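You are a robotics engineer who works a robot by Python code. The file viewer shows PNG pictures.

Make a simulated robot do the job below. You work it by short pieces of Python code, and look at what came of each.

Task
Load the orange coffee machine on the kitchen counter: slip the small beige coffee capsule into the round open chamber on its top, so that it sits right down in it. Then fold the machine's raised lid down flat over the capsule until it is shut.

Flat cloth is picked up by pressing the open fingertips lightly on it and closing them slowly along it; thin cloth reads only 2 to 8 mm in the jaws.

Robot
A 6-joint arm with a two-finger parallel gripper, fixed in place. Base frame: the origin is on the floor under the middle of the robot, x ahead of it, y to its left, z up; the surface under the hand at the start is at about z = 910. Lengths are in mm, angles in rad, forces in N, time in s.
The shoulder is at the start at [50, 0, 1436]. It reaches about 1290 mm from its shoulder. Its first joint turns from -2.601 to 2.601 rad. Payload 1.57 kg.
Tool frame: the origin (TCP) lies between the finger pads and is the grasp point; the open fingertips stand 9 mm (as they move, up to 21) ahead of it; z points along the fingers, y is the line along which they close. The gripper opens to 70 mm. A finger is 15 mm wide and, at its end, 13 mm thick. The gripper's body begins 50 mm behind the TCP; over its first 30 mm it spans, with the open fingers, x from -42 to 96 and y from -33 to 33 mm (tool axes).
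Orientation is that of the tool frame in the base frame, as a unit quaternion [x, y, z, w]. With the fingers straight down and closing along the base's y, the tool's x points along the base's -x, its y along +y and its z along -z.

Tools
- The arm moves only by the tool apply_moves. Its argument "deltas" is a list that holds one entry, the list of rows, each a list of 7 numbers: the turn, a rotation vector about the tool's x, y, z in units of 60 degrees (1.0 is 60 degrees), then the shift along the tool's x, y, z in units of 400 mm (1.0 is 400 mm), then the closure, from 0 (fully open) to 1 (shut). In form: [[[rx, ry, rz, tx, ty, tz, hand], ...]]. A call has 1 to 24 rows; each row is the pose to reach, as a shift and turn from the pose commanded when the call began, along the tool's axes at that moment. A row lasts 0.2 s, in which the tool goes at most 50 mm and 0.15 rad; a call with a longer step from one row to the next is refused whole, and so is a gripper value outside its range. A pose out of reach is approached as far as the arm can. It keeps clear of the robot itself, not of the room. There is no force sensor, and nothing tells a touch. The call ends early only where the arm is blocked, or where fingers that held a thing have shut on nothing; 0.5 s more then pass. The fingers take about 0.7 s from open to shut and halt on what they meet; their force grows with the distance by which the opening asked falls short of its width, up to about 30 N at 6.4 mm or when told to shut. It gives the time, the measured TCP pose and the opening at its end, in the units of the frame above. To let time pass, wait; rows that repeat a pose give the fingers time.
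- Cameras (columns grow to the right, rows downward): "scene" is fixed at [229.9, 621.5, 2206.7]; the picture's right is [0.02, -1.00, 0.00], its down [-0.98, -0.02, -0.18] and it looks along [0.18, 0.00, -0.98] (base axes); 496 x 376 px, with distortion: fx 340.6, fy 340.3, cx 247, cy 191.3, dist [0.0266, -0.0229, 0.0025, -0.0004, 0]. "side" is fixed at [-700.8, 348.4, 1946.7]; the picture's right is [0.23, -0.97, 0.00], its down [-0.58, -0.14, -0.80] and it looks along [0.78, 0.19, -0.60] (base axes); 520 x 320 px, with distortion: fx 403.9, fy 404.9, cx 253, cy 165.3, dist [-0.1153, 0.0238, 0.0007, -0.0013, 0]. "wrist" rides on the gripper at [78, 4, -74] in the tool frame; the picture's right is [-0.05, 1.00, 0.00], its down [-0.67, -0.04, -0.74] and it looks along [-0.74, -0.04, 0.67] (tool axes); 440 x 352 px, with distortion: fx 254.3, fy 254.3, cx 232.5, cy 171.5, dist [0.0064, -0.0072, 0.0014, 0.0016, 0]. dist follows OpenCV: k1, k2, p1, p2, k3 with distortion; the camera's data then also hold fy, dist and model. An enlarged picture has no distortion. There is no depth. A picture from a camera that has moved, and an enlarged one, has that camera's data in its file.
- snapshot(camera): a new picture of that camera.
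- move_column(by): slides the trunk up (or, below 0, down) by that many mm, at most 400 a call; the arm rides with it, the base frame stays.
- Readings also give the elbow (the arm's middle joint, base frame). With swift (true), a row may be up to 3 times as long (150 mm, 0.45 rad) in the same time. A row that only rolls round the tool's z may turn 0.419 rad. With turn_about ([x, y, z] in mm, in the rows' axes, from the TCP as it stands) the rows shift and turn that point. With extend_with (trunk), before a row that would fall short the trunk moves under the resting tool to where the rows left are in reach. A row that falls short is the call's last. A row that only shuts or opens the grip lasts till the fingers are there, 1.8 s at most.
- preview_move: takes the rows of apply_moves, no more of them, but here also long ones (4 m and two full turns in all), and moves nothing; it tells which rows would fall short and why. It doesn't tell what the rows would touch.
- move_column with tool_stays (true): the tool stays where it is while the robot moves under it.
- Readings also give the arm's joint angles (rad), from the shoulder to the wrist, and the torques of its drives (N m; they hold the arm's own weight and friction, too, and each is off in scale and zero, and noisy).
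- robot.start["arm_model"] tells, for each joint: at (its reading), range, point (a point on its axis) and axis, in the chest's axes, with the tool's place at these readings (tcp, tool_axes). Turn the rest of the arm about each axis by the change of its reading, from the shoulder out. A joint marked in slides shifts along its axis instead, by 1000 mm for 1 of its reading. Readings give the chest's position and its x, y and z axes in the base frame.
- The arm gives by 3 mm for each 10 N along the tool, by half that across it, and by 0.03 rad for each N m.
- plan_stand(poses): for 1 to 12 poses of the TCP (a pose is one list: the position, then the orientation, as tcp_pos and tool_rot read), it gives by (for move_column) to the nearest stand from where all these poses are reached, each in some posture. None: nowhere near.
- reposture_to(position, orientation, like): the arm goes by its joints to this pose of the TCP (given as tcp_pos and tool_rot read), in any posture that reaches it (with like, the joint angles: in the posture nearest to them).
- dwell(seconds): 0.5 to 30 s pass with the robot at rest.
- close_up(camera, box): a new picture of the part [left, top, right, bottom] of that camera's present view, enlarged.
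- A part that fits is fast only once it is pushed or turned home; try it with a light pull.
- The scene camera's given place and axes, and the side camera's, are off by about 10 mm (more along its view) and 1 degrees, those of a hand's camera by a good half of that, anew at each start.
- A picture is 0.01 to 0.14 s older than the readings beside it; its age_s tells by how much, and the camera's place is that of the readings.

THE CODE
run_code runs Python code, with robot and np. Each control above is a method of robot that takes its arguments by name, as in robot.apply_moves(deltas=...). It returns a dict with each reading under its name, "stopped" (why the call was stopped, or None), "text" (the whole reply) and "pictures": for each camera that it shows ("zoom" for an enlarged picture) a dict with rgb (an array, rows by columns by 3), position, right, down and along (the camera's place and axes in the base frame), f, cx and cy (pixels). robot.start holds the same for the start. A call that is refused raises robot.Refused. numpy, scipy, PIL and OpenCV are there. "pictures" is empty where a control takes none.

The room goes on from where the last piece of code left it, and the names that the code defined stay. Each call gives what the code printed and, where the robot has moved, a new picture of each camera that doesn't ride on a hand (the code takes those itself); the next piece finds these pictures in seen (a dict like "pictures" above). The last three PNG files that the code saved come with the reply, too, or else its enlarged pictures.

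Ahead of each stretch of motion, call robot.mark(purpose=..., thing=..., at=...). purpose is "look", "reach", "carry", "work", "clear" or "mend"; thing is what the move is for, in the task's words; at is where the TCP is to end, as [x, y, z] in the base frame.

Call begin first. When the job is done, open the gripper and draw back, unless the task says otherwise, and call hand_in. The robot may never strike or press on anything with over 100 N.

Request:
begin()

```text
The code runs in /workdir/runs/start0.
time: 0.0
tcp_pos: [889.7, 270.0, 1251.1]
tool_rot: [0.0, 1.0, 0.0, -0.001]
grip_width: 69.7
joint angles: [-0.312, 0.0, 0.185, 0.218, 0.0, -1.571, 0.312]
joint torques: [-0.05, -0.07, -0.3, -0.11, -0.01, -0.03, 0.0]
elbow: [799.2, 241.1, 1437.7]
trunk travel left (down, up): [-931.0, 39.0]
chest position: [-1.0, 0.0, 1435.1]
chest axes: [[1.0, 0.0, 0.0], [0.0, 1.0, 0.0], [0.0, 0.0, 1.0]]
at 0 s; pictures: scene, side
```

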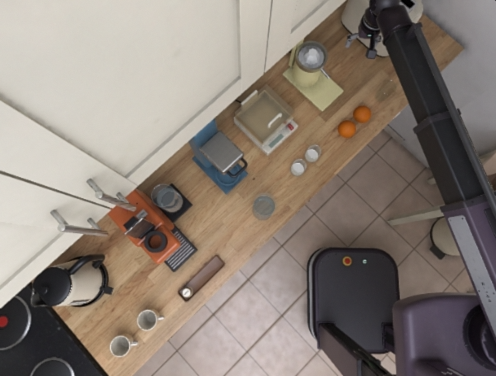

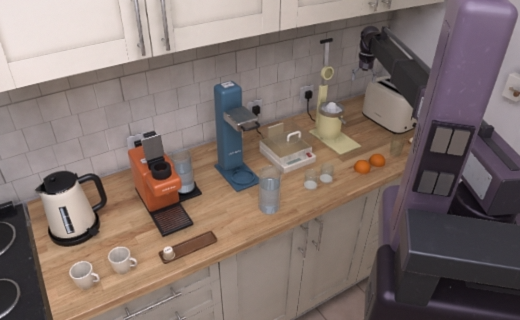

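```python
print(robot.start.keys())
for k,v in robot.start.items():
    if k not in('pictures',): print(k, v)
from PIL import Image
def sv(p,name,scale=1):
    im=Image.fromarray(p['rgb'].astype(np.uint8))
    if scale!=1: im=im.resize((int(im.width*scale),int(im.height*scale)),Image.LANCZOS)
    im.save(name)
a=robot.close_up(camera='scene',box=[100,180,230,310]);sv(a['pictures']['zoom'],'a.png')
b=robot.close_up(camera='side',box=[110,125,230,275]);sv(b['pictures']['zoom'],'b.png')
c=robot.snapshot(camera='wrist');sv(c['pictures']['wrist'],'c.png')
for r in (a,b):
    print({k:(v if k!='rgb' else v.shape) for k,v in r['pictures']['zoom'].items()})
print(a['text'])
```

```text
dict_keys(['stopped', 'text', 'time', 'tcp_pos', 'tool_rot', 'grip_width', 'joint angles', 'joint torques', 'elbow', 'trunk travel left (down, up)', 'chest position', 'chest axes', 'pictures', 'arm_model'])
stopped None
text time: 0.0
tcp_pos: [889.7, 270.0, 1251.1]
tool_rot: [0.0, 1.0, 0.0, -0.001]
grip_width: 69.7
joint angles: [-0.312, 0.0, 0.185, 0.218, 0.0, -1.571, 0.312]
joint torques: [-0.05, -0.07, -0.3, -0.11, -0.01, -0.03, 0.0]
elbow: [799.2, 241.1, 1437.7]
trunk travel left (down, up): [-931.0, 39.0]
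chest position: [-1.0, 0.0, 1435.1]
chest axes: [[1.0, 0.0, 0.0], [0.0, 1.0, 0.0], [0.0, 0.0, 1.0]]
time 0.0
tcp_pos [889.7, 270.0, 1251.1]
tool_rot [0.0, 1.0, 0.0, -0.001]
grip_width 69.7
joint angles [-0.312, 0.0, 0.185, 0.218, 0.0, -1.571, 0.312]
joint torques [-0.05, -0.07, -0.3, -0.11, -0.01, -0.03, 0.0]
elbow [799.2, 241.1, 1437.7]
trunk travel left (down, up) [-931.0, 39.0]
chest position [-1.0, 0.0, 1435.1]
chest axes [[1.0, 0.0, 0.0], [0.0, 1.0, 0.0], [0.0, 0.0, 1.0]]
arm_model {'at': [-0.31172, 0.00017, 0.185, 0.21764, 0.0, -1.5708, 0.31172], 'range': [[-2.56563, 2.56563], [0.0, 0.0], [0.0, 0.31416], [0.0, 0.31416], [-2.86234, 2.86234], [-2.00713, 2.00713], [-3.00197, 3.00197]], 'point': [[50.0, -0.1, -109.8], [50.0, -0.1, 0.2], [568.7, 167.0, 0.2], [794.9, 239.9, 0.2], [794.9, 239.9, 0.2], [890.1, 270.6, 0.2], [890.1, 270.6, -64.8]], 'axis': [[0.0, 0.0, -1.0], [0.0, 0.0, 0.0], [0.9518, 0.3066, 0.0], [0.9518, 0.3066, 0.0], [0.9518, 0.3066, 0.0], [0.3066, -0.9518, 0.0], [0.0, 0.0, -1.0]], 'slides': [False, False, True, True, False, False, False], 'tcp': [890.1, 270.6, -185.9], 'tool_axes': [[-1.0, 0.0, 0.0], [0.0, 1.0, 0.0], [0.0, 0.0, -1.0]]}
{'position': array([ 229.9,  621.5, 2206.7]), 'right': array([ 0.0167, -0.9999,  0.    ]), 'down': array([-0.9826, -0.0164, -0.1848]), 'along': array([ 0.1848,  0.0031, -0.9828]), 'f': 985.8, 'cx': 484.1, 'cy': 33.0, 'age_s': 0.123, 'rgb': (375, 496, 3)}
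{'position': array([-700.8,  348.4, 1946.7]), 'right': array([ 0.235, -0.972,  0.   ]), 'down': array([-0.5826, -0.1409, -0.8005]), 'along': array([ 0.7781,  0.1881, -0.5993]), 'f': 850.0, 'cx': 437.9, 'cy': 85.8, 'age_s': 0.126, 'rgb': (321, 520, 3)}
2.89 times; it has an f, cx and cy of its own
at 0 s; pictures: a.png, b.png, c.png
```

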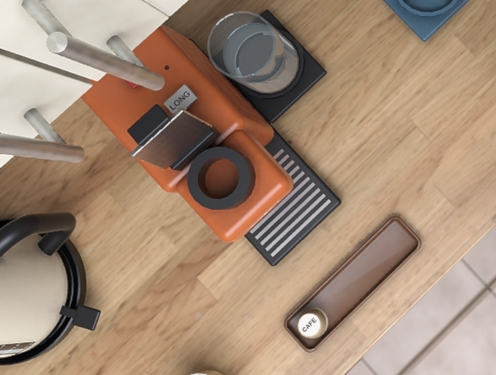

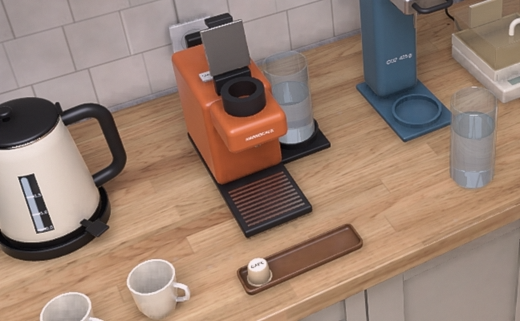

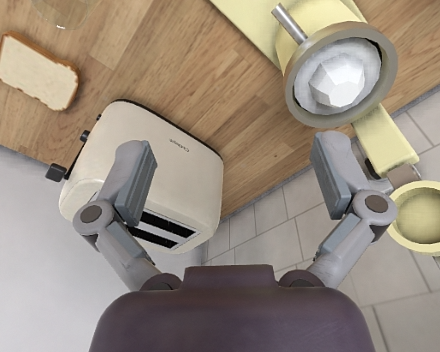

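```python
Z={}
def cu(cam,box,name,scale=2):
    r=robot.close_up(camera=cam,box=box);p=r['pictures']['zoom'];Z[name]=p;sv(p,name+'.png',scale)
    print(name,{k:(v if k!='rgb' else v.shape) for k,v in p.items()})
    return p
cu('scene',[111,200,193,262],'s1')
cu('side',[117,128,203,200],'d1')
cu('scene',[150,258,232,320],'s2')
```

```text
s1 {'position': array([ 229.9,  621.5, 2206.7]), 'right': array([ 0.0167, -0.9999,  0.    ]), 'down': array([-0.9826, -0.0164, -0.1848]), 'along': array([ 0.1848,  0.0031, -0.9828]), 'f': 2062.1, 'cx': 821.0, 'cy': -51.8, 'age_s': 0.123, 'rgb': (375, 496, 3)}
d1 {'position': array([-700.8,  348.4, 1946.7]), 'right': array([ 0.235, -0.972,  0.   ]), 'down': array([-0.5826, -0.1409, -0.8005]), 'along': array([ 0.7781,  0.1881, -0.5993]), 'f': 1780.4, 'cx': 673.8, 'cy': 166.3, 'age_s': 0.126, 'rgb': (321, 520, 3)}
s2 {'position': array([ 229.9,  621.5, 2206.7]), 'right': array([ 0.0167, -0.9999,  0.    ]), 'down': array([-0.9826, -0.0164, -0.1848]), 'along': array([ 0.1848,  0.0031, -0.9828]), 'f': 2067.6, 'cx': 586.1, 'cy': -402.7, 'age_s': 0.123, 'rgb': (375, 496, 3)}
at 0 s; pictures: s1.png, d1.png, s2.png
```

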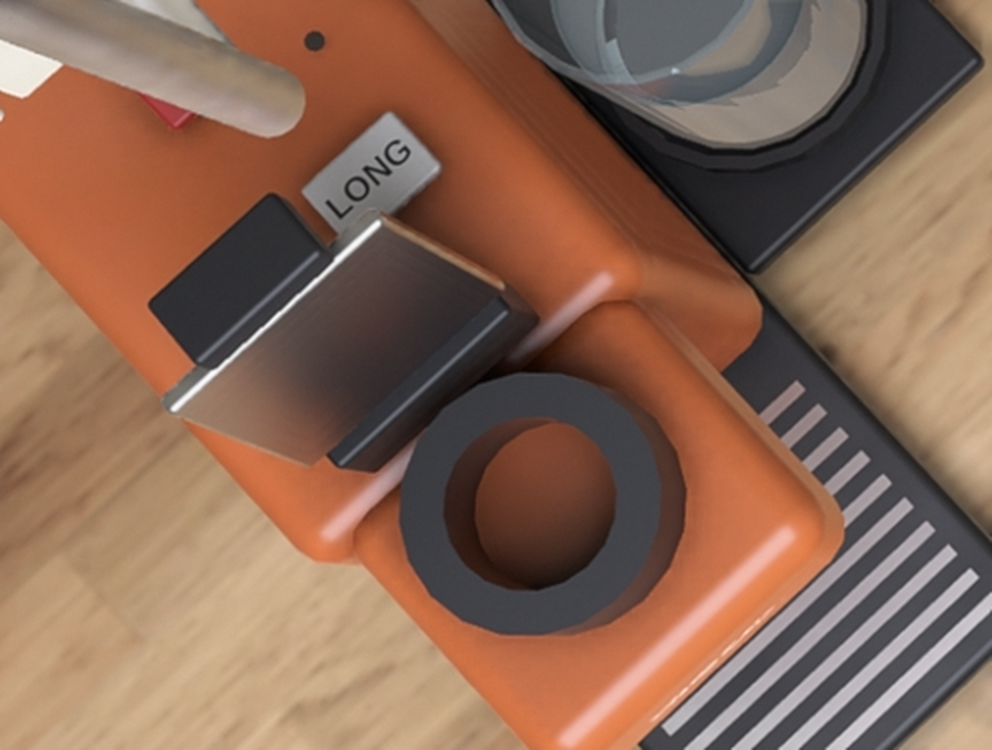

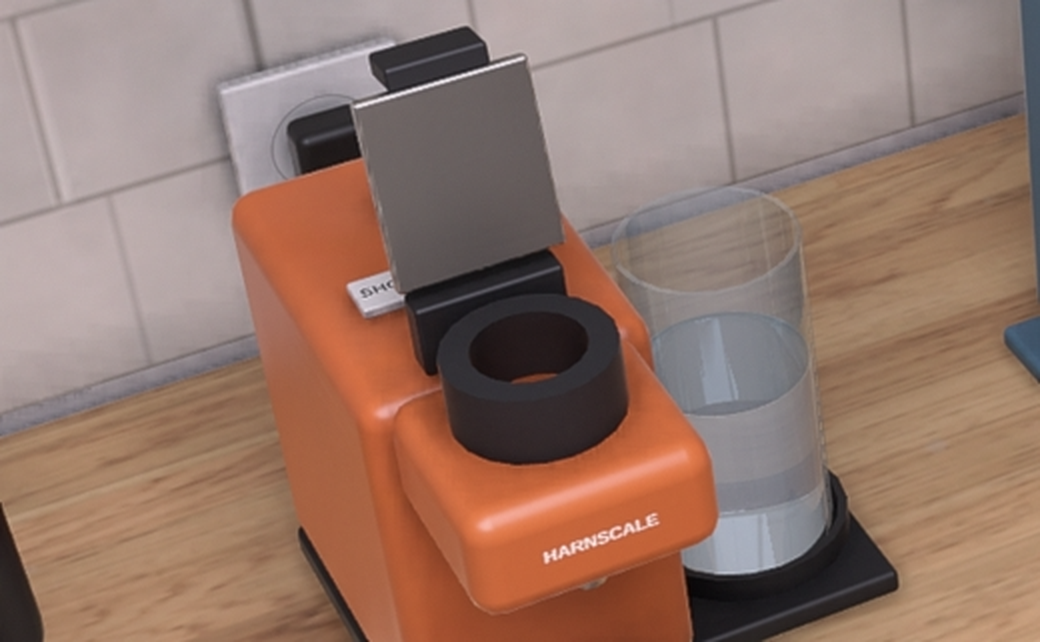

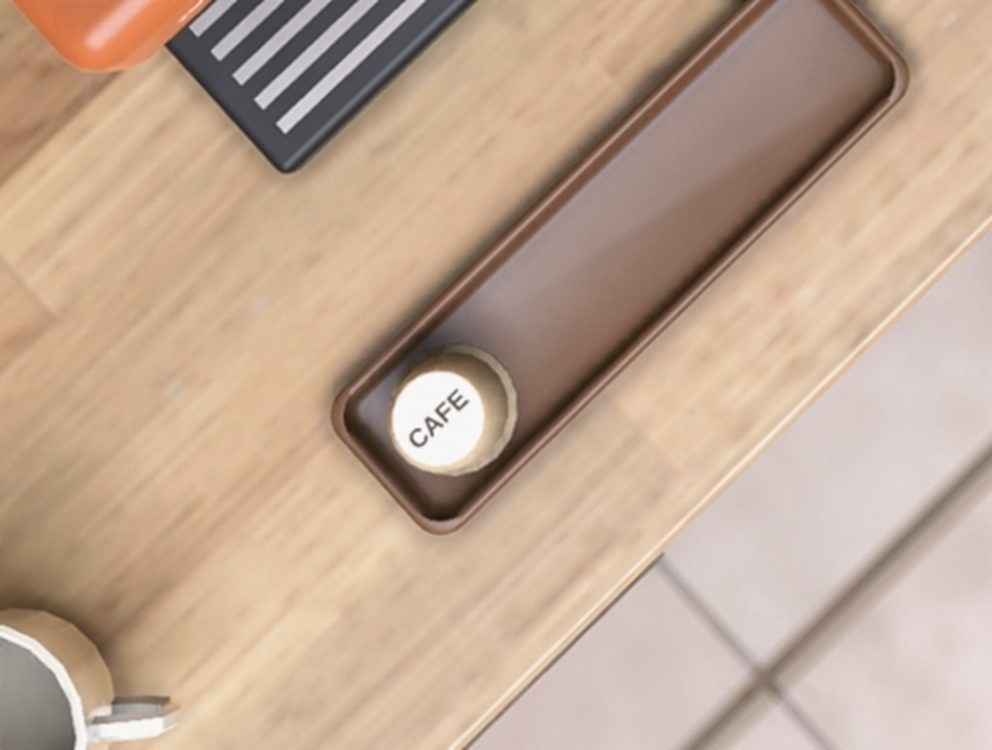

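```python
cu('side',[140,222,226,275],'d2')
cu('scene',[0,0,496,376],'s0',2)
cu('side',[0,0,520,320],'d0',2)
```

```text
d2 {'position': array([-700.8,  348.4, 1946.7]), 'right': array([ 0.235, -0.972,  0.   ]), 'down': array([-0.5826, -0.1409, -0.8005]), 'along': array([ 0.7781,  0.1881, -0.5993]), 'f': 2377.9, 'cx': 677.5, 'cy': -333.8, 'age_s': 0.126, 'rgb': (321, 520, 3)}
s0 {'position': array([ 229.9,  621.5, 2206.7]), 'right': array([ 0.0167, -0.9999,  0.    ]), 'down': array([-0.9826, -0.0164, -0.1848]), 'along': array([ 0.1848,  0.0031, -0.9828]), 'f': 341.0, 'cx': 246.6, 'cy': 191.8, 'age_s': 0.123, 'rgb': (375, 496, 3)}
d0 {'position': array([-700.8,  348.4, 1946.7]), 'right': array([ 0.235, -0.972,  0.   ]), 'down': array([-0.5826, -0.1409, -0.8005]), 'along': array([ 0.7781,  0.1881, -0.5993]), 'f': 376.8, 'cx': 251.2, 'cy': 166.2, 'age_s': 0.126, 'rgb': (321, 520, 3)}
at 0 s; pictures: d2.png, s0.png, d0.png
```

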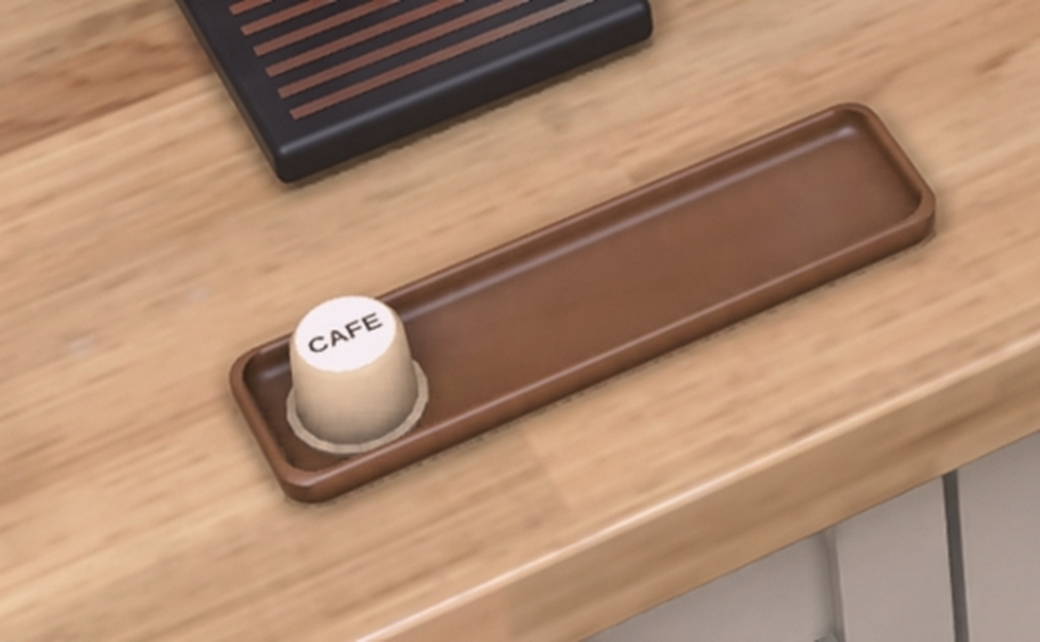

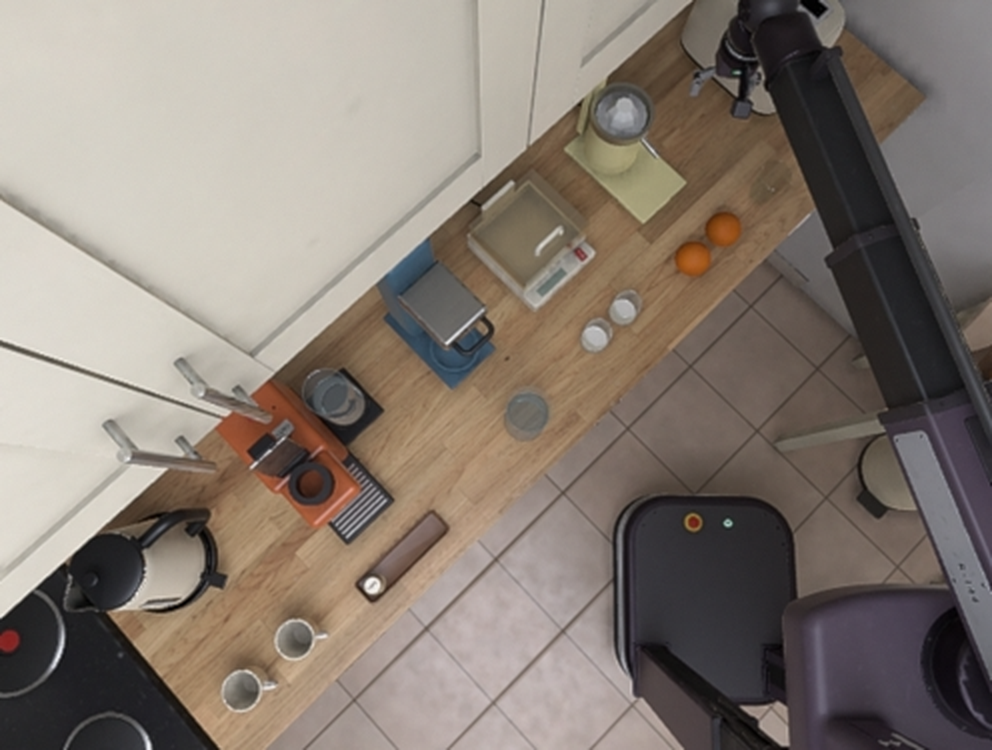

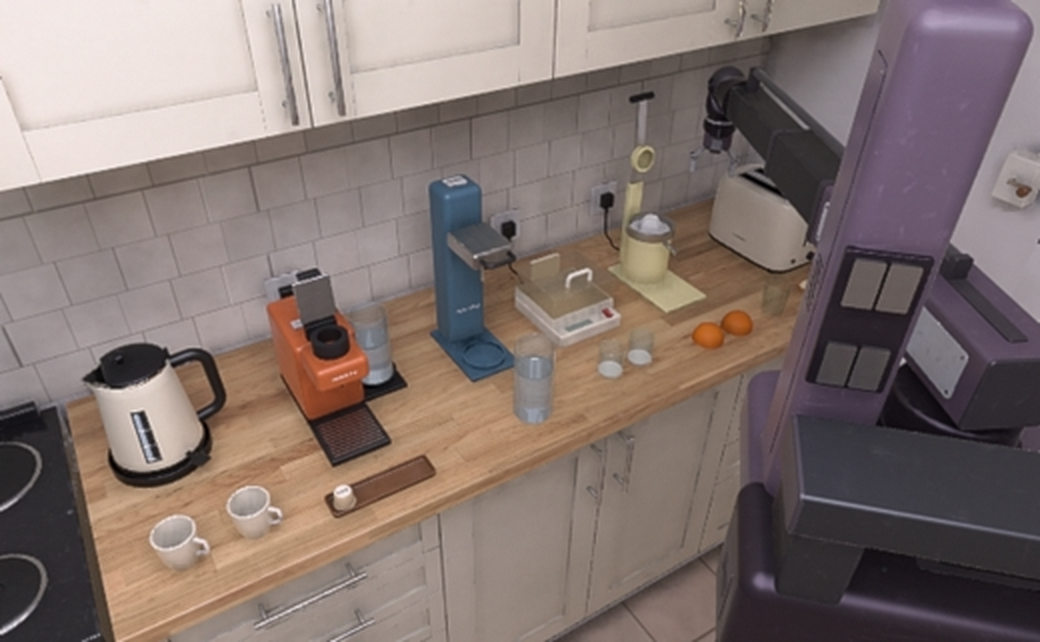

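```python
def ray(p,u,v,s=2):
    u=(u+0.5)/s-0.5; v=(v+0.5)/s-0.5
    d=p['along']+p['right']*(u-p['cx'])/p['f']+p['down']*(v-p['cy'])/p['f']
    return np.array(p['position'],float),d/np.linalg.norm(d)
def tri(*rs):
    A=np.zeros((3,3));b=np.zeros(3)
    for o,d in rs:
        M=np.eye(3)-np.outer(d,d);A+=M;b+=M@o
    x=np.linalg.solve(A,b)
    return x,[round(float(np.linalg.norm((np.eye(3)-np.outer(d,d))@(x-o))),1) for o,d in rs]
def atz(r,z):
    o,d=r;return o+d*(z-o[2])/d[2]
def proj(p,X,s=2):
    q=np.array(X,float)-p['position'];z=q@p['along']
    return np.array([((q@p['right'])/z*p['f']+p['cx']+.5)*s-.5,((q@p['down'])/z*p['f']+p['cy']+.5)*s-.5]).T
np.set_printoptions(precision=1,suppress=True)
pts={'capsule top':(('s2',438,421),('d2',346,333)),
'chamber top':(('s1',530,503),('d1',529,346)),
'lid top L':(('s1',168,408),('d1',355,106)),
'lid top R':(('s1',380,218),('d1',525,57)),
'tab front L':(('s1',199,362),('d1',386,73)),
'tab front R':(('s1',325,250),('d1',486,43)),
'tab back L':(('s1',150,303),('d1',370,56)),
'tab back R':(('s1',274,193),('d1',467,27)),
'hinge block L':(('s1',336,461),('d1',418,311)),
'hinge block R':(('s1',508,306),('d1',560,264)),
'driptray corner':(('s2',287,170),('d2',283,165)),
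'tray corner':(('s2',438,530),('d2',303,485)),
'tray corner2':(('s2',904,78),('d2',932,200)),
'cab corner':(('s0',252,356),('d0',305,128)),
'cab corner2':(('s0',528,146),('d0',553,79)),
'orange1':(('s0',693,259),('d0',708,335)),
'orange2':(('s0',723,228),('d0',737,323)),
'cup1':(('s0',295,639),('d0',249,500)),
'cup2':(('s0',242,691),('d0',174,531)),
'glass':(('s0',527,415),('d0',534,349)),
'juicer':(('s0',622,108),('d0',651,218)),
'handleR bottom':(('s0',267,418),('d0',342,115)),
'handleL bottom':(('s0',213,467),('d0',296,124)),
'blue plate':(('s0',448,345),('d0',477,258)),
}
P={}
for k,(a,b) in pts.items():
    x,e=tri(ray(Z[a[0]],*a[1:]),ray(Z[b[0]],*b[1:]));P[k]=x;print(k,x,e)
```

```text
capsule top [ 97.  833.3 934.7] [3.9, 3.9]
chamber top [ 269.   904.4 1137.6] [3.4, 3.4]
lid top L [ 286.6  968.5 1224.8] [3.1, 3.1]
lid top R [ 332.5  921.4 1224.8] [3.3, 3.3]
tab front L [ 296.8  959.  1234.2] [2.8, 2.8]
tab front R [ 323.5  931.1 1235.1] [2.9, 2.9]
tab back L [ 310.7  972.8 1231.1] [2.9, 2.9]
tab back R [ 337.1  945.4 1231.8] [2.7, 2.7]
hinge block L [ 278.8  954.6 1138.4] [3.5, 3.5]
hinge block R [ 319.1  913.3 1139.2] [3.1, 3.1]
driptray corner [167.8 886.1 915.5] [3.9, 3.9]
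tray corner [ 63.1 835.4 909.8] [4.5, 4.5]
tray corner2 [198.5 698.  915.7] [5.3, 5.3]
cab corner [ 386.7  917.9 1470.3] [26.5, 26.5]
cab corner2 [ 638.7  584.7 1499.5] [5.0, 5.0]
orange1 [735.7 224.1 915. ] [7.7, 7.7]
orange2 [804.8 159.2 910.6] [8.0, 8.0]
cup1 [ 11.5 956.7 975.1] [2.4, 2.4]
cup2 [ -73.9 1041.2  974.6] [1.9, 1.9]
glass [ 393.   560.8 1075. ] [7.8, 7.8]
juicer [ 964.3  390.3 1073.1] [8.5, 8.5]
handleR bottom [ 319.8  847.9 1528.2] [2.5, 2.5]
handleL bottom [ 269.9  898.2 1528.4] [1.7, 1.7]
blue plate [ 478.5  689.5 1205.5] [5.4, 5.4]
at 0 s; pictures: none, as the robot has not moved
```

```python
from scipy.spatial.transform import Rotation as Rot, Slerp
def Rdown(yaw_deg,tilt_deg=0):
    # yaw: direction the hand camera looks (=-tool x); tilt>0: fingers lean forward along that direction
    R0=Rot.from_quat([0,1,0,0])
    return Rot.from_euler('z',yaw_deg,degrees=True)*Rot.from_euler('y',-tilt_deg,degrees=True)*R0
cmd={'p':np.array(robot.start['tcp_pos'],float),'R':Rot.from_quat(robot.start['tool_rot'])}
def rows_for(poses,base=None):
    b=base or cmd
    out=[]
    for p,R,h in poses:
        rv=(b['R'].inv()*R).as_rotvec()/np.radians(60)
        t=b['R'].inv().apply(np.array(p,float)-b['p'])/400
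        out.append([*map(float,rv),*map(float,t),float(h)])
    return [out]
print(Rdown(45,15).as_matrix().round(2).tolist())
for pose in [([97,833,1251],Rdown(45),0),([97,833,1200],Rdown(45),0),([97,833,1030],Rdown(45),0),([97,833,930],Rdown(45,15),0)]:
    try:
        r=robot.preview_move(deltas=rows_for([([600,400,1251],Rdown(20),0),pose]));print(r['text'])
    except robot.Refused as e: print('ref',e)
print(robot.plan_stand(poses=[[97,833,930,*Rdown(45).as_quat()]])['text'])
print(robot.plan_stand(poses=[[97,833,930,*Rdown(45).as_quat()],[269,904,1180,*Rdown(45).as_quat()]])['text'])
cu('scene',[325,0,407,62],'sg0')
cu('side',[330,20,416,85],'dg0')
```

```text
[[-0.68, -0.71, 0.18], [-0.68, 0.71, 0.18], [-0.26, 0.0, -0.97]]
every row is in reach
would fall short: row 2 (row 2: the arm can't take that pose from this posture; short by 654.0 mm and 0.419 rad; no clear posture reaches the last pose from here; with extend_with the robot looks for a place from which the rows are in reach)
would fall short: row 2 (row 2: the arm can't take that pose from this posture; short by 699.0 mm and 0.436 rad; no clear posture reaches the last pose from here; with extend_with the robot looks for a place from which the rows are in reach)
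would fall short: row 2 (row 2: the arm can't take that pose from this posture; short by 737.0 mm and 0.506 rad; no clear posture reaches the last pose from here; with extend_with the robot looks for a place from which the rows are in reach)
by: None
by: None
sg0 {'position': array([ 229.9,  621.5, 2206.7]), 'right': array([ 0., -1.,  0.]), 'down': array([-1. , -0. , -0.2]), 'along': array([ 0.2,  0. , -1. ]), 'f': 2062.1, 'cx': -470.0, 'cy': 1156.9, 'age_s': 0.123, 'rgb': (375, 496, 3)}
dg0 {'position': array([-700.8,  348.4, 1946.7]), 'right': array([ 0.2, -1. ,  0. ]), 'down': array([-0.6, -0.1, -0.8]), 'along': array([ 0.8,  0.2, -0.6]), 'f': 1865.5, 'cx': -310.3, 'cy': 694.4, 'age_s': 0.126, 'rgb': (321, 520, 3)}
at 0 s; pictures: scene, side, sg0.png, dg0.png
```

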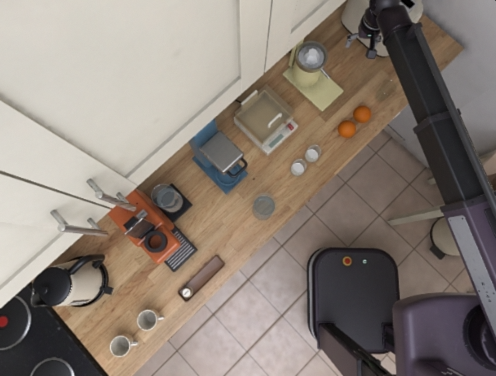

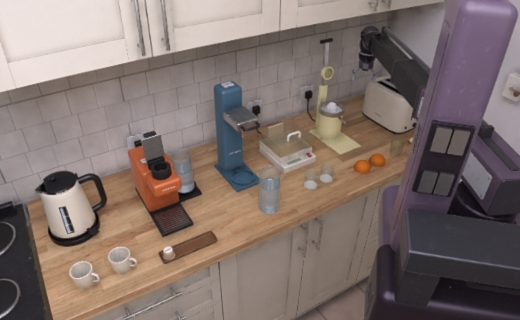

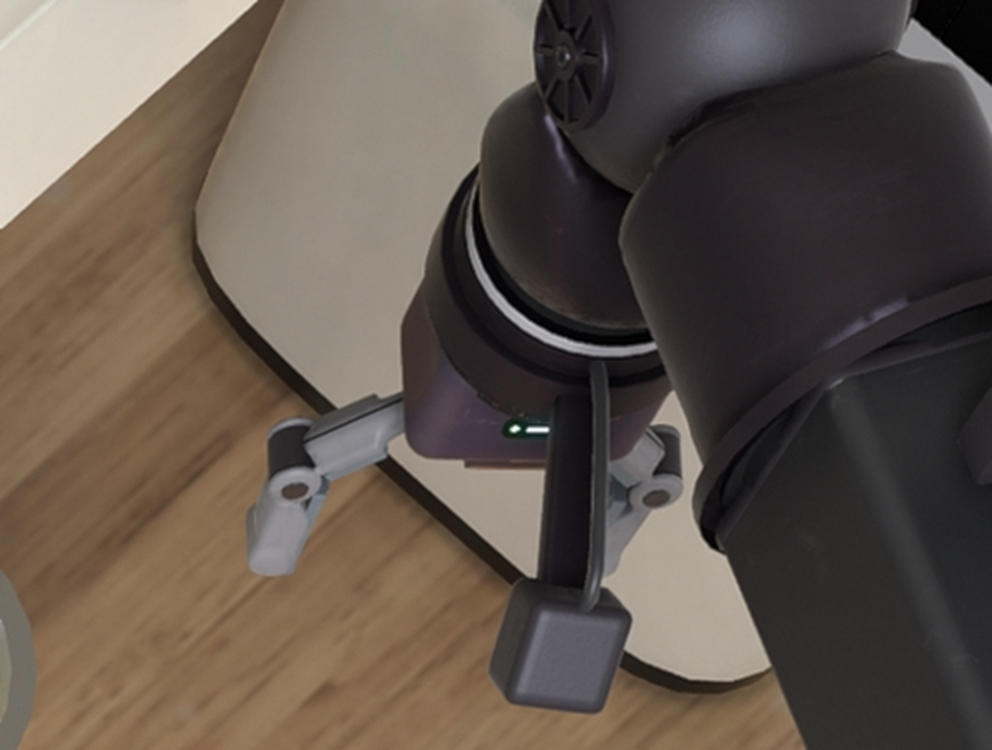

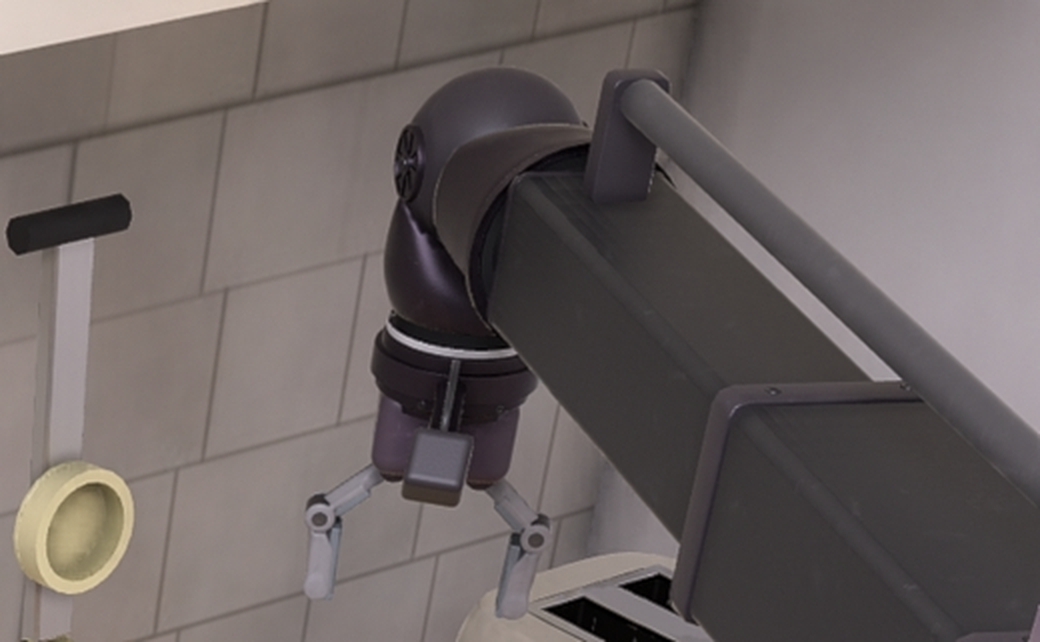

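```python
np.set_printoptions(precision=3,suppress=True)
def ps(*poses):
    try: 
        r=robot.plan_stand(poses=[[*map(float,p),*map(float,R.as_quat())] for p,R in poses]); return r['text']
    except robot.Refused as e: return 'ref '+str(e)
for z in [1251,1230,1200,1150,1100,1050,1000,960,951,940,931,930,926,920,901]:
    print(z,ps(([97,833,z],Rdown(45))),ps(([97,833,z],Rdown(45,15))),ps(([97,833,z],Rdown(45,30))),ps(([97,833,z],Rdown(45,60))),ps(([269,904,z],Rdown(45))))
for dz in [-1,-3,-5,-10,-20,-30,-40,-50,-80,10,20,30,39,50]:
    r=robot.preview_move(deltas=rows_for([(cmd['p']+[0,0,dz],cmd['R'],0)]));print(dz,r['text'])
```

```text
1251 by: 0.0 by: None by: None by: None by: 0.0
1230 by: None by: None by: None by: None by: None
1200 by: None by: None by: None by: None by: None
1150 by: -100.0 by: None by: None by: None by: -100.0
1100 by: None by: None by: None by: None by: None
1050 by: -200.0 by: None by: None by: None by: -200.0
1000 by: None by: None by: None by: None by: None
960 by: None by: None by: None by: None by: None
951 by: -300.0 by: None by: None by: None by: -300.0
940 by: None by: None by: None by: None by: None
931 by: None by: None by: None by: None by: None
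930 by: None by: None by: None by: None by: None
926 by: None by: None by: None by: None by: None
920 by: None by: None by: None by: None by: None
901 by: None by: None by: None by: None by: None
-1 every row is in reach
-3 every row is in reach
-5 would fall short: row 1 (row 1: the arm can't take that pose from this posture; short by 5.0 mm and 0.0 rad; no clear posture reaches the last pose from here; with extend_with the robot looks for a place from which the rows are in reach)
-10 would fall short: row 1 (row 1: the arm can't take that pose from this posture; short by 10.0 mm and 0.0 rad; no clear posture reaches the last pose from here; with extend_with the robot looks for a place from which the rows are in reach)
-20 would fall short: row 1 (row 1: the arm can't take that pose from this posture; short by 20.0 mm and 0.0 rad; no clear posture reaches the last pose from here; with extend_with the robot looks for a place from which the rows are in reach)
-30 would fall short: row 1 (row 1: the arm can't take that pose from this posture; short by 30.0 mm and 0.0 rad; no clear posture reaches the last pose from here; with extend_with the robot looks for a place from which the rows are in reach)
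-40 would fall short: row 1 (row 1: the arm can't take that pose from this posture; short by 40.0 mm and 0.0 rad; no clear posture reaches the last pose from here; with extend_with the robot looks for a place from which the rows are in reach)
-50 would fall short: row 1 (row 1: the arm can't take that pose from this posture; short by 50.0 mm and 0.0 rad; the last pose is in reach with the trunk moved by -50.0 mm; with extend_with the robot looks for a place from which the rows are in reach)
-80 would fall short: row 1 (row 1: the arm can't take that pose from this posture; short by 80.0 mm and 0.0 rad; no clear posture reaches the last pose from here; with extend_with the robot looks for a place from which the rows are in reach)
10 would fall short: row 1 (row 1: the arm can't take that pose from this posture; short by 10.0 mm and 0.0 rad; no clear posture reaches the last pose from here; with extend_with the robot looks for a place from which the rows are in reach)
20 would fall short: row 1 (row 1: the arm can't take that pose from this posture; short by 20.0 mm and 0.0 rad; no clear posture reaches the last pose from here; with extend_with the robot looks for a place from which the rows are in reach)
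30 would fall short: row 1 (row 1: the arm can't take that pose from this posture; short by 30.0 mm and 0.0 rad; no clear posture reaches the last pose from here; with extend_with the robot looks for a place from which the rows are in reach)
39 would fall short: row 1 (row 1: the arm can't take that pose from this posture; short by 39.0 mm and 0.0 rad; no clear posture reaches the last pose from here; with extend_with the robot looks for a place from which the rows are in reach)
50 would fall short: row 1 (row 1: the arm can't take that pose from this posture; short by 50.0 mm and 0.0 rad; no clear posture reaches the last pose from here; with extend_with the robot looks for a place from which the rows are in reach)
at 0 s; pictures: scene, side
```

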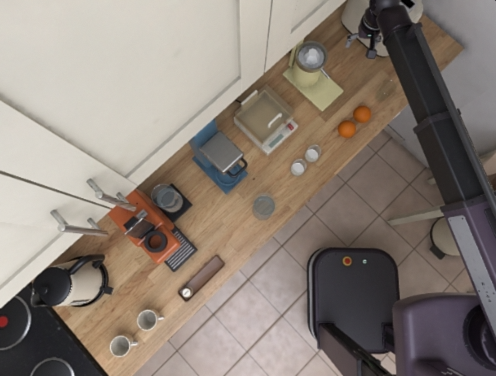

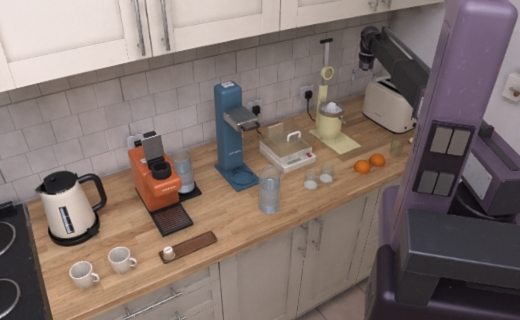

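```python
cmd={'p':np.array([890.,270.,1251.]),'R':Rdown(0),'h':0.0}
N=np.array([1,1,0])/2**.5; T=np.array([-1,1,0])/2**.5
log=[]
def show(r):
    print(r['text']); print('stopped:',r['stopped'],'| cmd',cmd['p'], 'diff',np.array(r['tcp_pos'])-cmd['p'])
    log.append((cmd['p'].copy(),cmd['R'],r))
def go(poses,check=True):
    rows=rows_for(poses)
    if check:
        t=robot.preview_move(deltas=rows)['text']
        if 'every row is in reach' not in t: print('PREVIEW',t); return None
    r=robot.apply_moves(deltas=rows)
    cmd['p']=np.array(poses[-1][0],float);cmd['R']=poses[-1][1];cmd['h']=poses[-1][2]
    show(r);return r
def col(by):
    r=robot.move_column(by=float(by));cmd['p']=cmd['p']+[0,0,by];show(r);return r
def tn(t,n,z): return T*t+N*n+np.array([0,0,z])
p0=cmd['p'].copy();p2=np.array([97,833,1251.]);p1=tn(-150,625,1251)
ss=np.linspace(0,1,2001);B=((1-ss)**2)[:,None]*p0+(2*ss*(1-ss))[:,None]*p1+(ss**2)[:,None]*p2
L=np.r_[0,np.cumsum(np.linalg.norm(np.diff(B,axis=0),axis=1))]
Lend=L[-1]-170
w=np.array([.35,.7]+[1]*16+[.7,.35]);d=np.cumsum(w)/w.sum()*Lend
print(L[-1],np.diff(d).max())
poses=[(np.array([np.interp(x,L,B[:,i]) for i in range(3)]),Rdown(45*x/Lend),0.28*x/Lend) for x in d]
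robot.mark(purpose='reach',thing='coffee capsule',at=[97,833,945])
r=go(poses)
W={}
def wr(name,scale=2):
    r=robot.snapshot(camera='wrist');p=r['pictures']['wrist'];p['cmd']=(cmd['p'].copy(),cmd['R']);W[name]=p;sv(p,name+'.png',scale);print({k:v for k,v in p.items() if k not in('rgb','cmd')});return p
wr('w1')
```

```text
987.6387121197882 45.17340950938069
time: 4.7
tcp_pos: [214.3, 710.5, 1250.4]
tool_rot: [-0.382, 0.924, 0.0, 0.003]
grip_width: 51.3
joint angles: [-1.344, 0.0, 0.11, 0.138, -0.003, -1.567, 0.562]
joint torques: [0.31, -0.04, -0.25, -0.42, 0.08, 0.05, -0.05]
elbow: [189.3, 614.7, 1436.0]
joints allow a turn about the tool's z of: [2.443, -3.491]
trunk travel left (down, up): [-931.0, 39.0]
chest position: [-1.2, -0.1, 1435.1]
chest axes: [[1.0, 0.0, 0.0001], [0.0, 1.0, 0.0], [-0.0001, 0.0, 1.0]]
stopped: None | cmd [ 213.875  709.568 1251.   ] diff [ 0.425  0.932 -0.6  ]
{'position': array([ 156.2,  658.5, 1322.8]), 'right': array([-0.666,  0.746, -0.   ]), 'down': array([0.495, 0.443, 0.748]), 'along': array([ 0.558,  0.497, -0.664]), 'f': 254.3, 'cx': 232.5, 'cy': 171.5, 'fy': 254.3, 'dist': array([ 0.006, -0.007,  0.001,  0.002,  0.   ]), 'model': 'radial', 'age_s': 0.12}
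at 5 s; pictures: scene, side, w1.png
```

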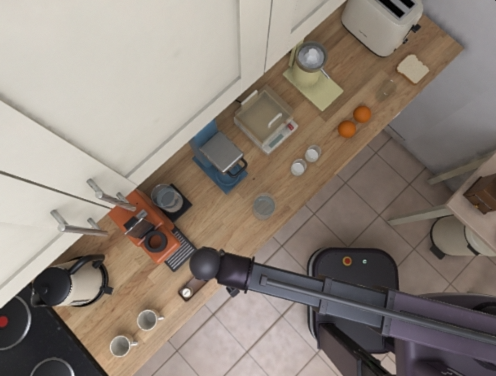

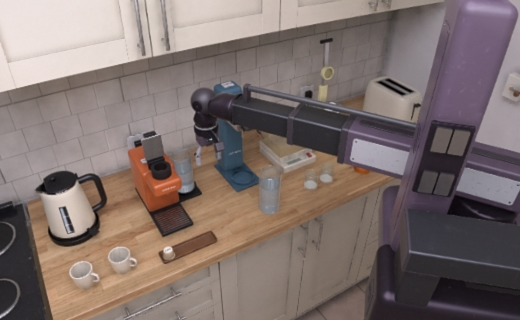

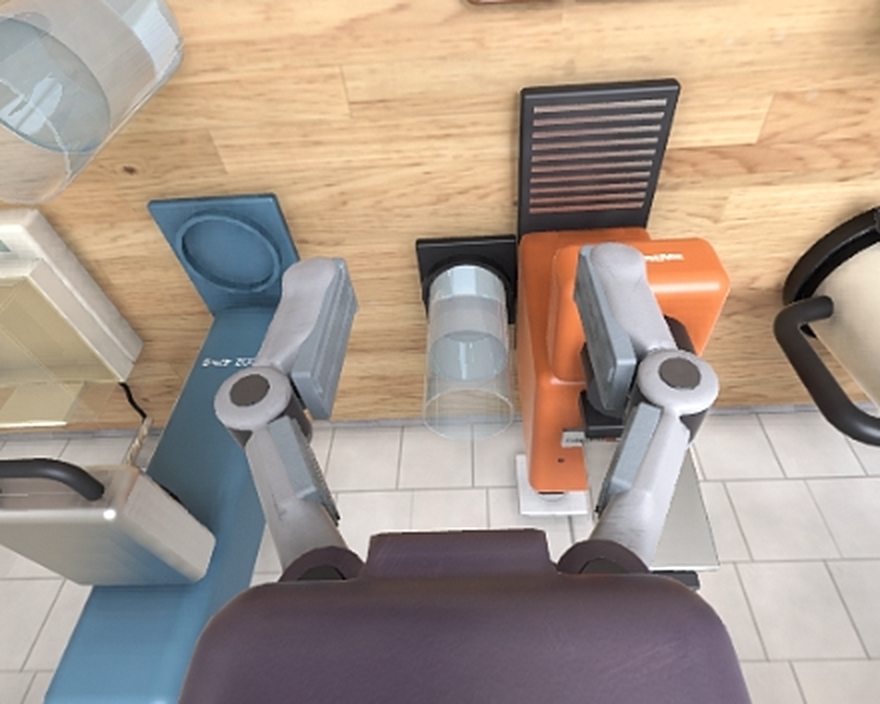

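```python
def cu(cam,box,name,scale=2):
    r=robot.close_up(camera=cam,box=[int(round(x)) for x in box]);p=r['pictures']['zoom'];p['cmd']=(cmd['p'].copy(),cmd['R']);p['cam']=cam;p['read']=(np.array(log[-1][2]['tcp_pos']),Rot.from_quat(log[-1][2]['tool_rot']));Z[name]=p;sv(p,name+'.png',scale)
    print(name,{k:p[k] for k in ('f','cx','cy')},p['rgb'].shape)
    return p
for k in Z: Z[k]['cam']='scene' if k[0]=='s' else 'side'
cu('wrist',[200,20,350,140],'w1a')
cu('side',[160,115,246,168],'dg1')
cu('side',[130,185,216,238],'d3')
```

```text
w1a {'f': 741.7, 'cx': 96.7, 'cy': 442.4} (351, 440, 3)
dg1 {'f': 2424.6, 'cx': 561.9, 'cy': 304.1} (321, 520, 3)
d3 {'f': 2399.7, 'cx': 739.9, 'cy': -116.1} (321, 520, 3)
at 5 s; pictures: w1a.png, dg1.png, d3.png
```

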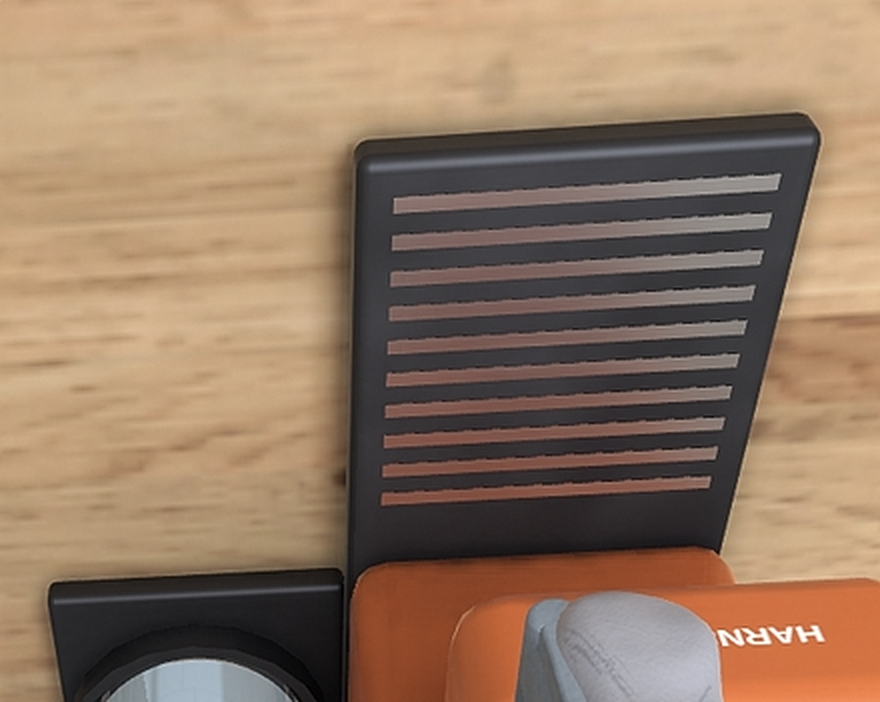

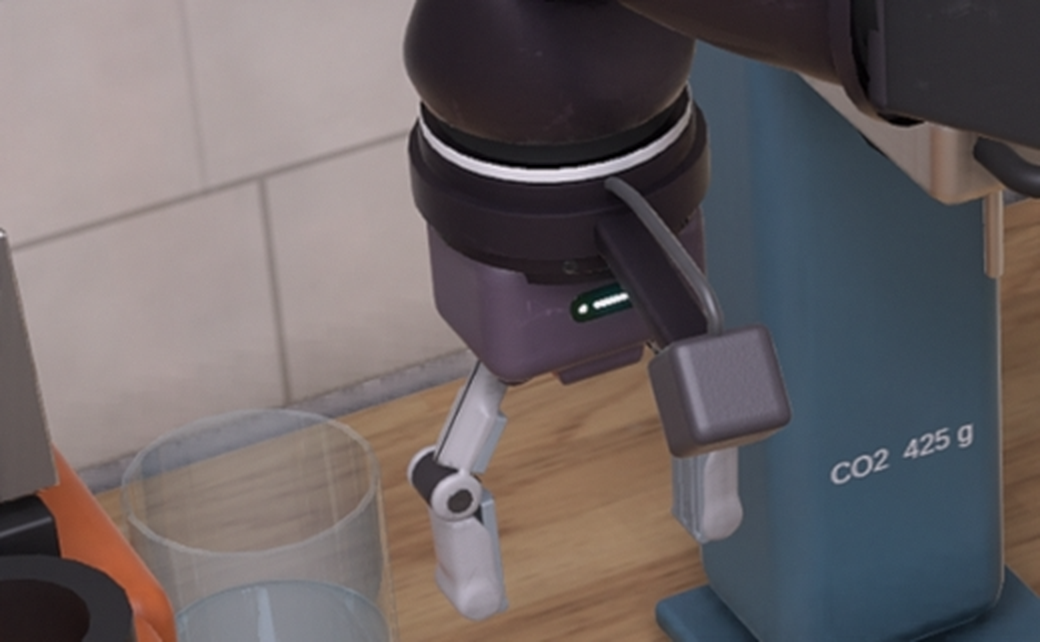

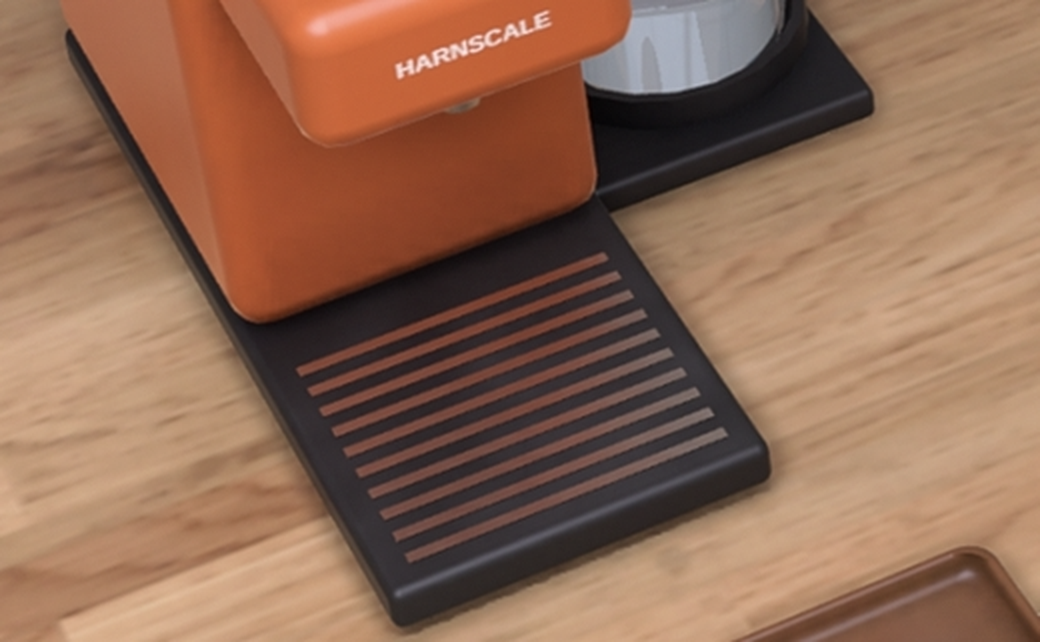

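```python
cu('wrist',[30,50,180,170],'w1b')
cu('scene',[180,140,262,202],'s4')
cu('side',[205,150,291,203],'d4')
```

```text
w1b {'f': 738.5, 'cx': 591.9, 'cy': 355.1} (351, 440, 3)
s4 {'f': 2056.7, 'cx': 404.6, 'cy': 310.4} (375, 496, 3)
d4 {'f': 2437.2, 'cx': 289.9, 'cy': 93.0} (321, 520, 3)
at 5 s; pictures: w1b.png, s4.png, d4.png
```

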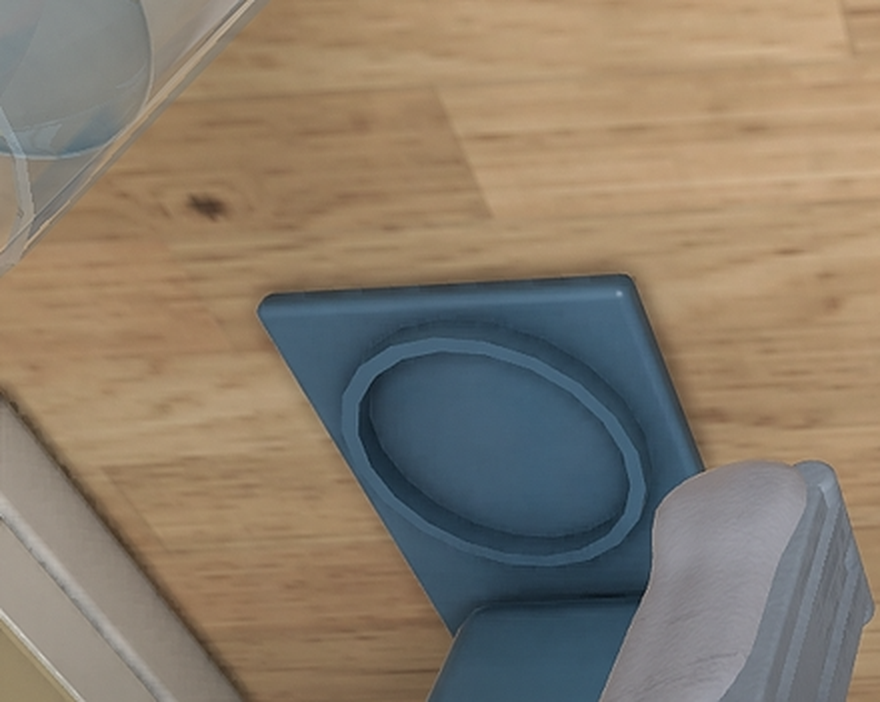

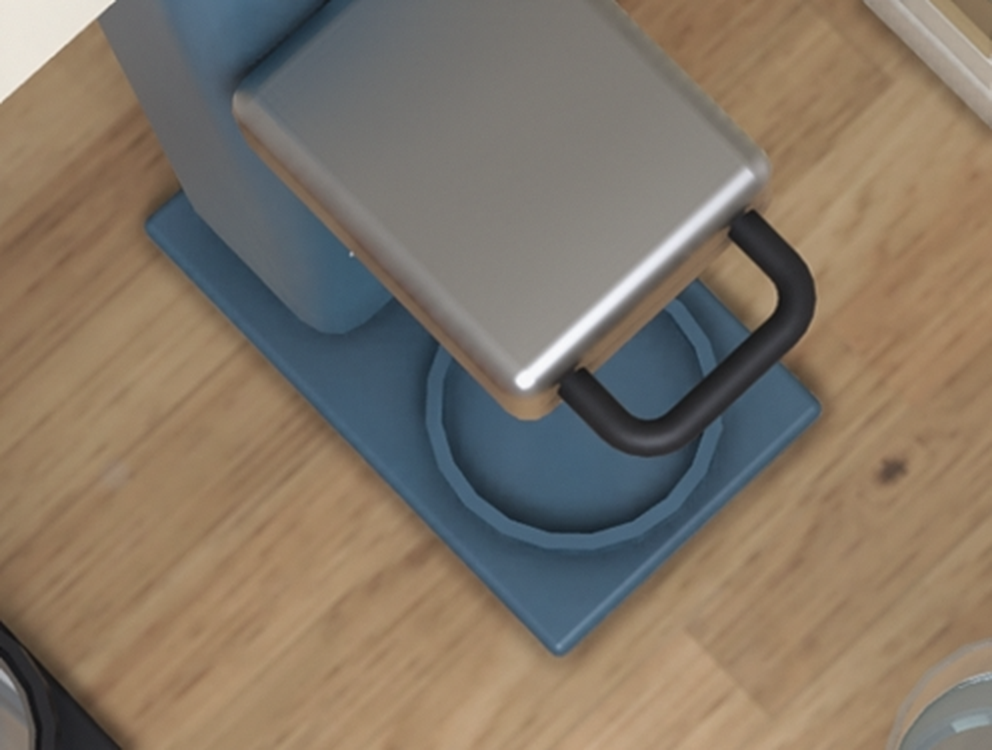

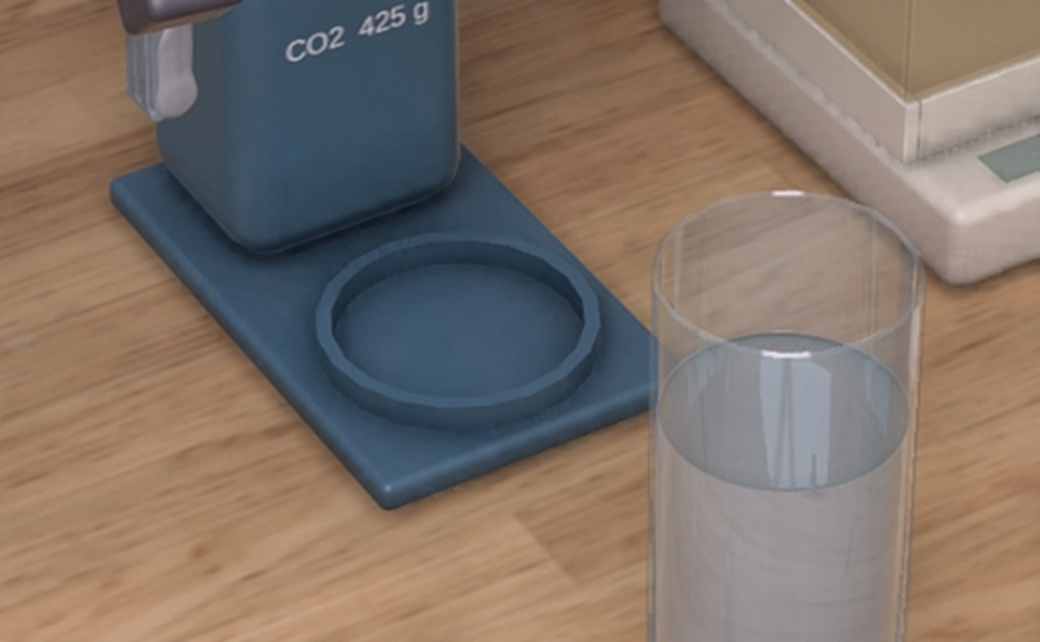

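```python
cu('wrist',[90,120,215,220],'w1c')
cu('wrist',[250,115,400,235],'w1d')
cu('scene',[140,215,222,277],'s3')
```

```text
w1c {'f': 890.7, 'cx': 500.6, 'cy': 180.9} (351, 440, 3)
w1d {'f': 743.8, 'cx': -49.6, 'cy': 165.1} (351, 440, 3)
s3 {'f': 2064.8, 'cx': 646.7, 'cy': -142.9} (375, 496, 3)
at 5 s; pictures: w1c.png, w1d.png, s3.png
```

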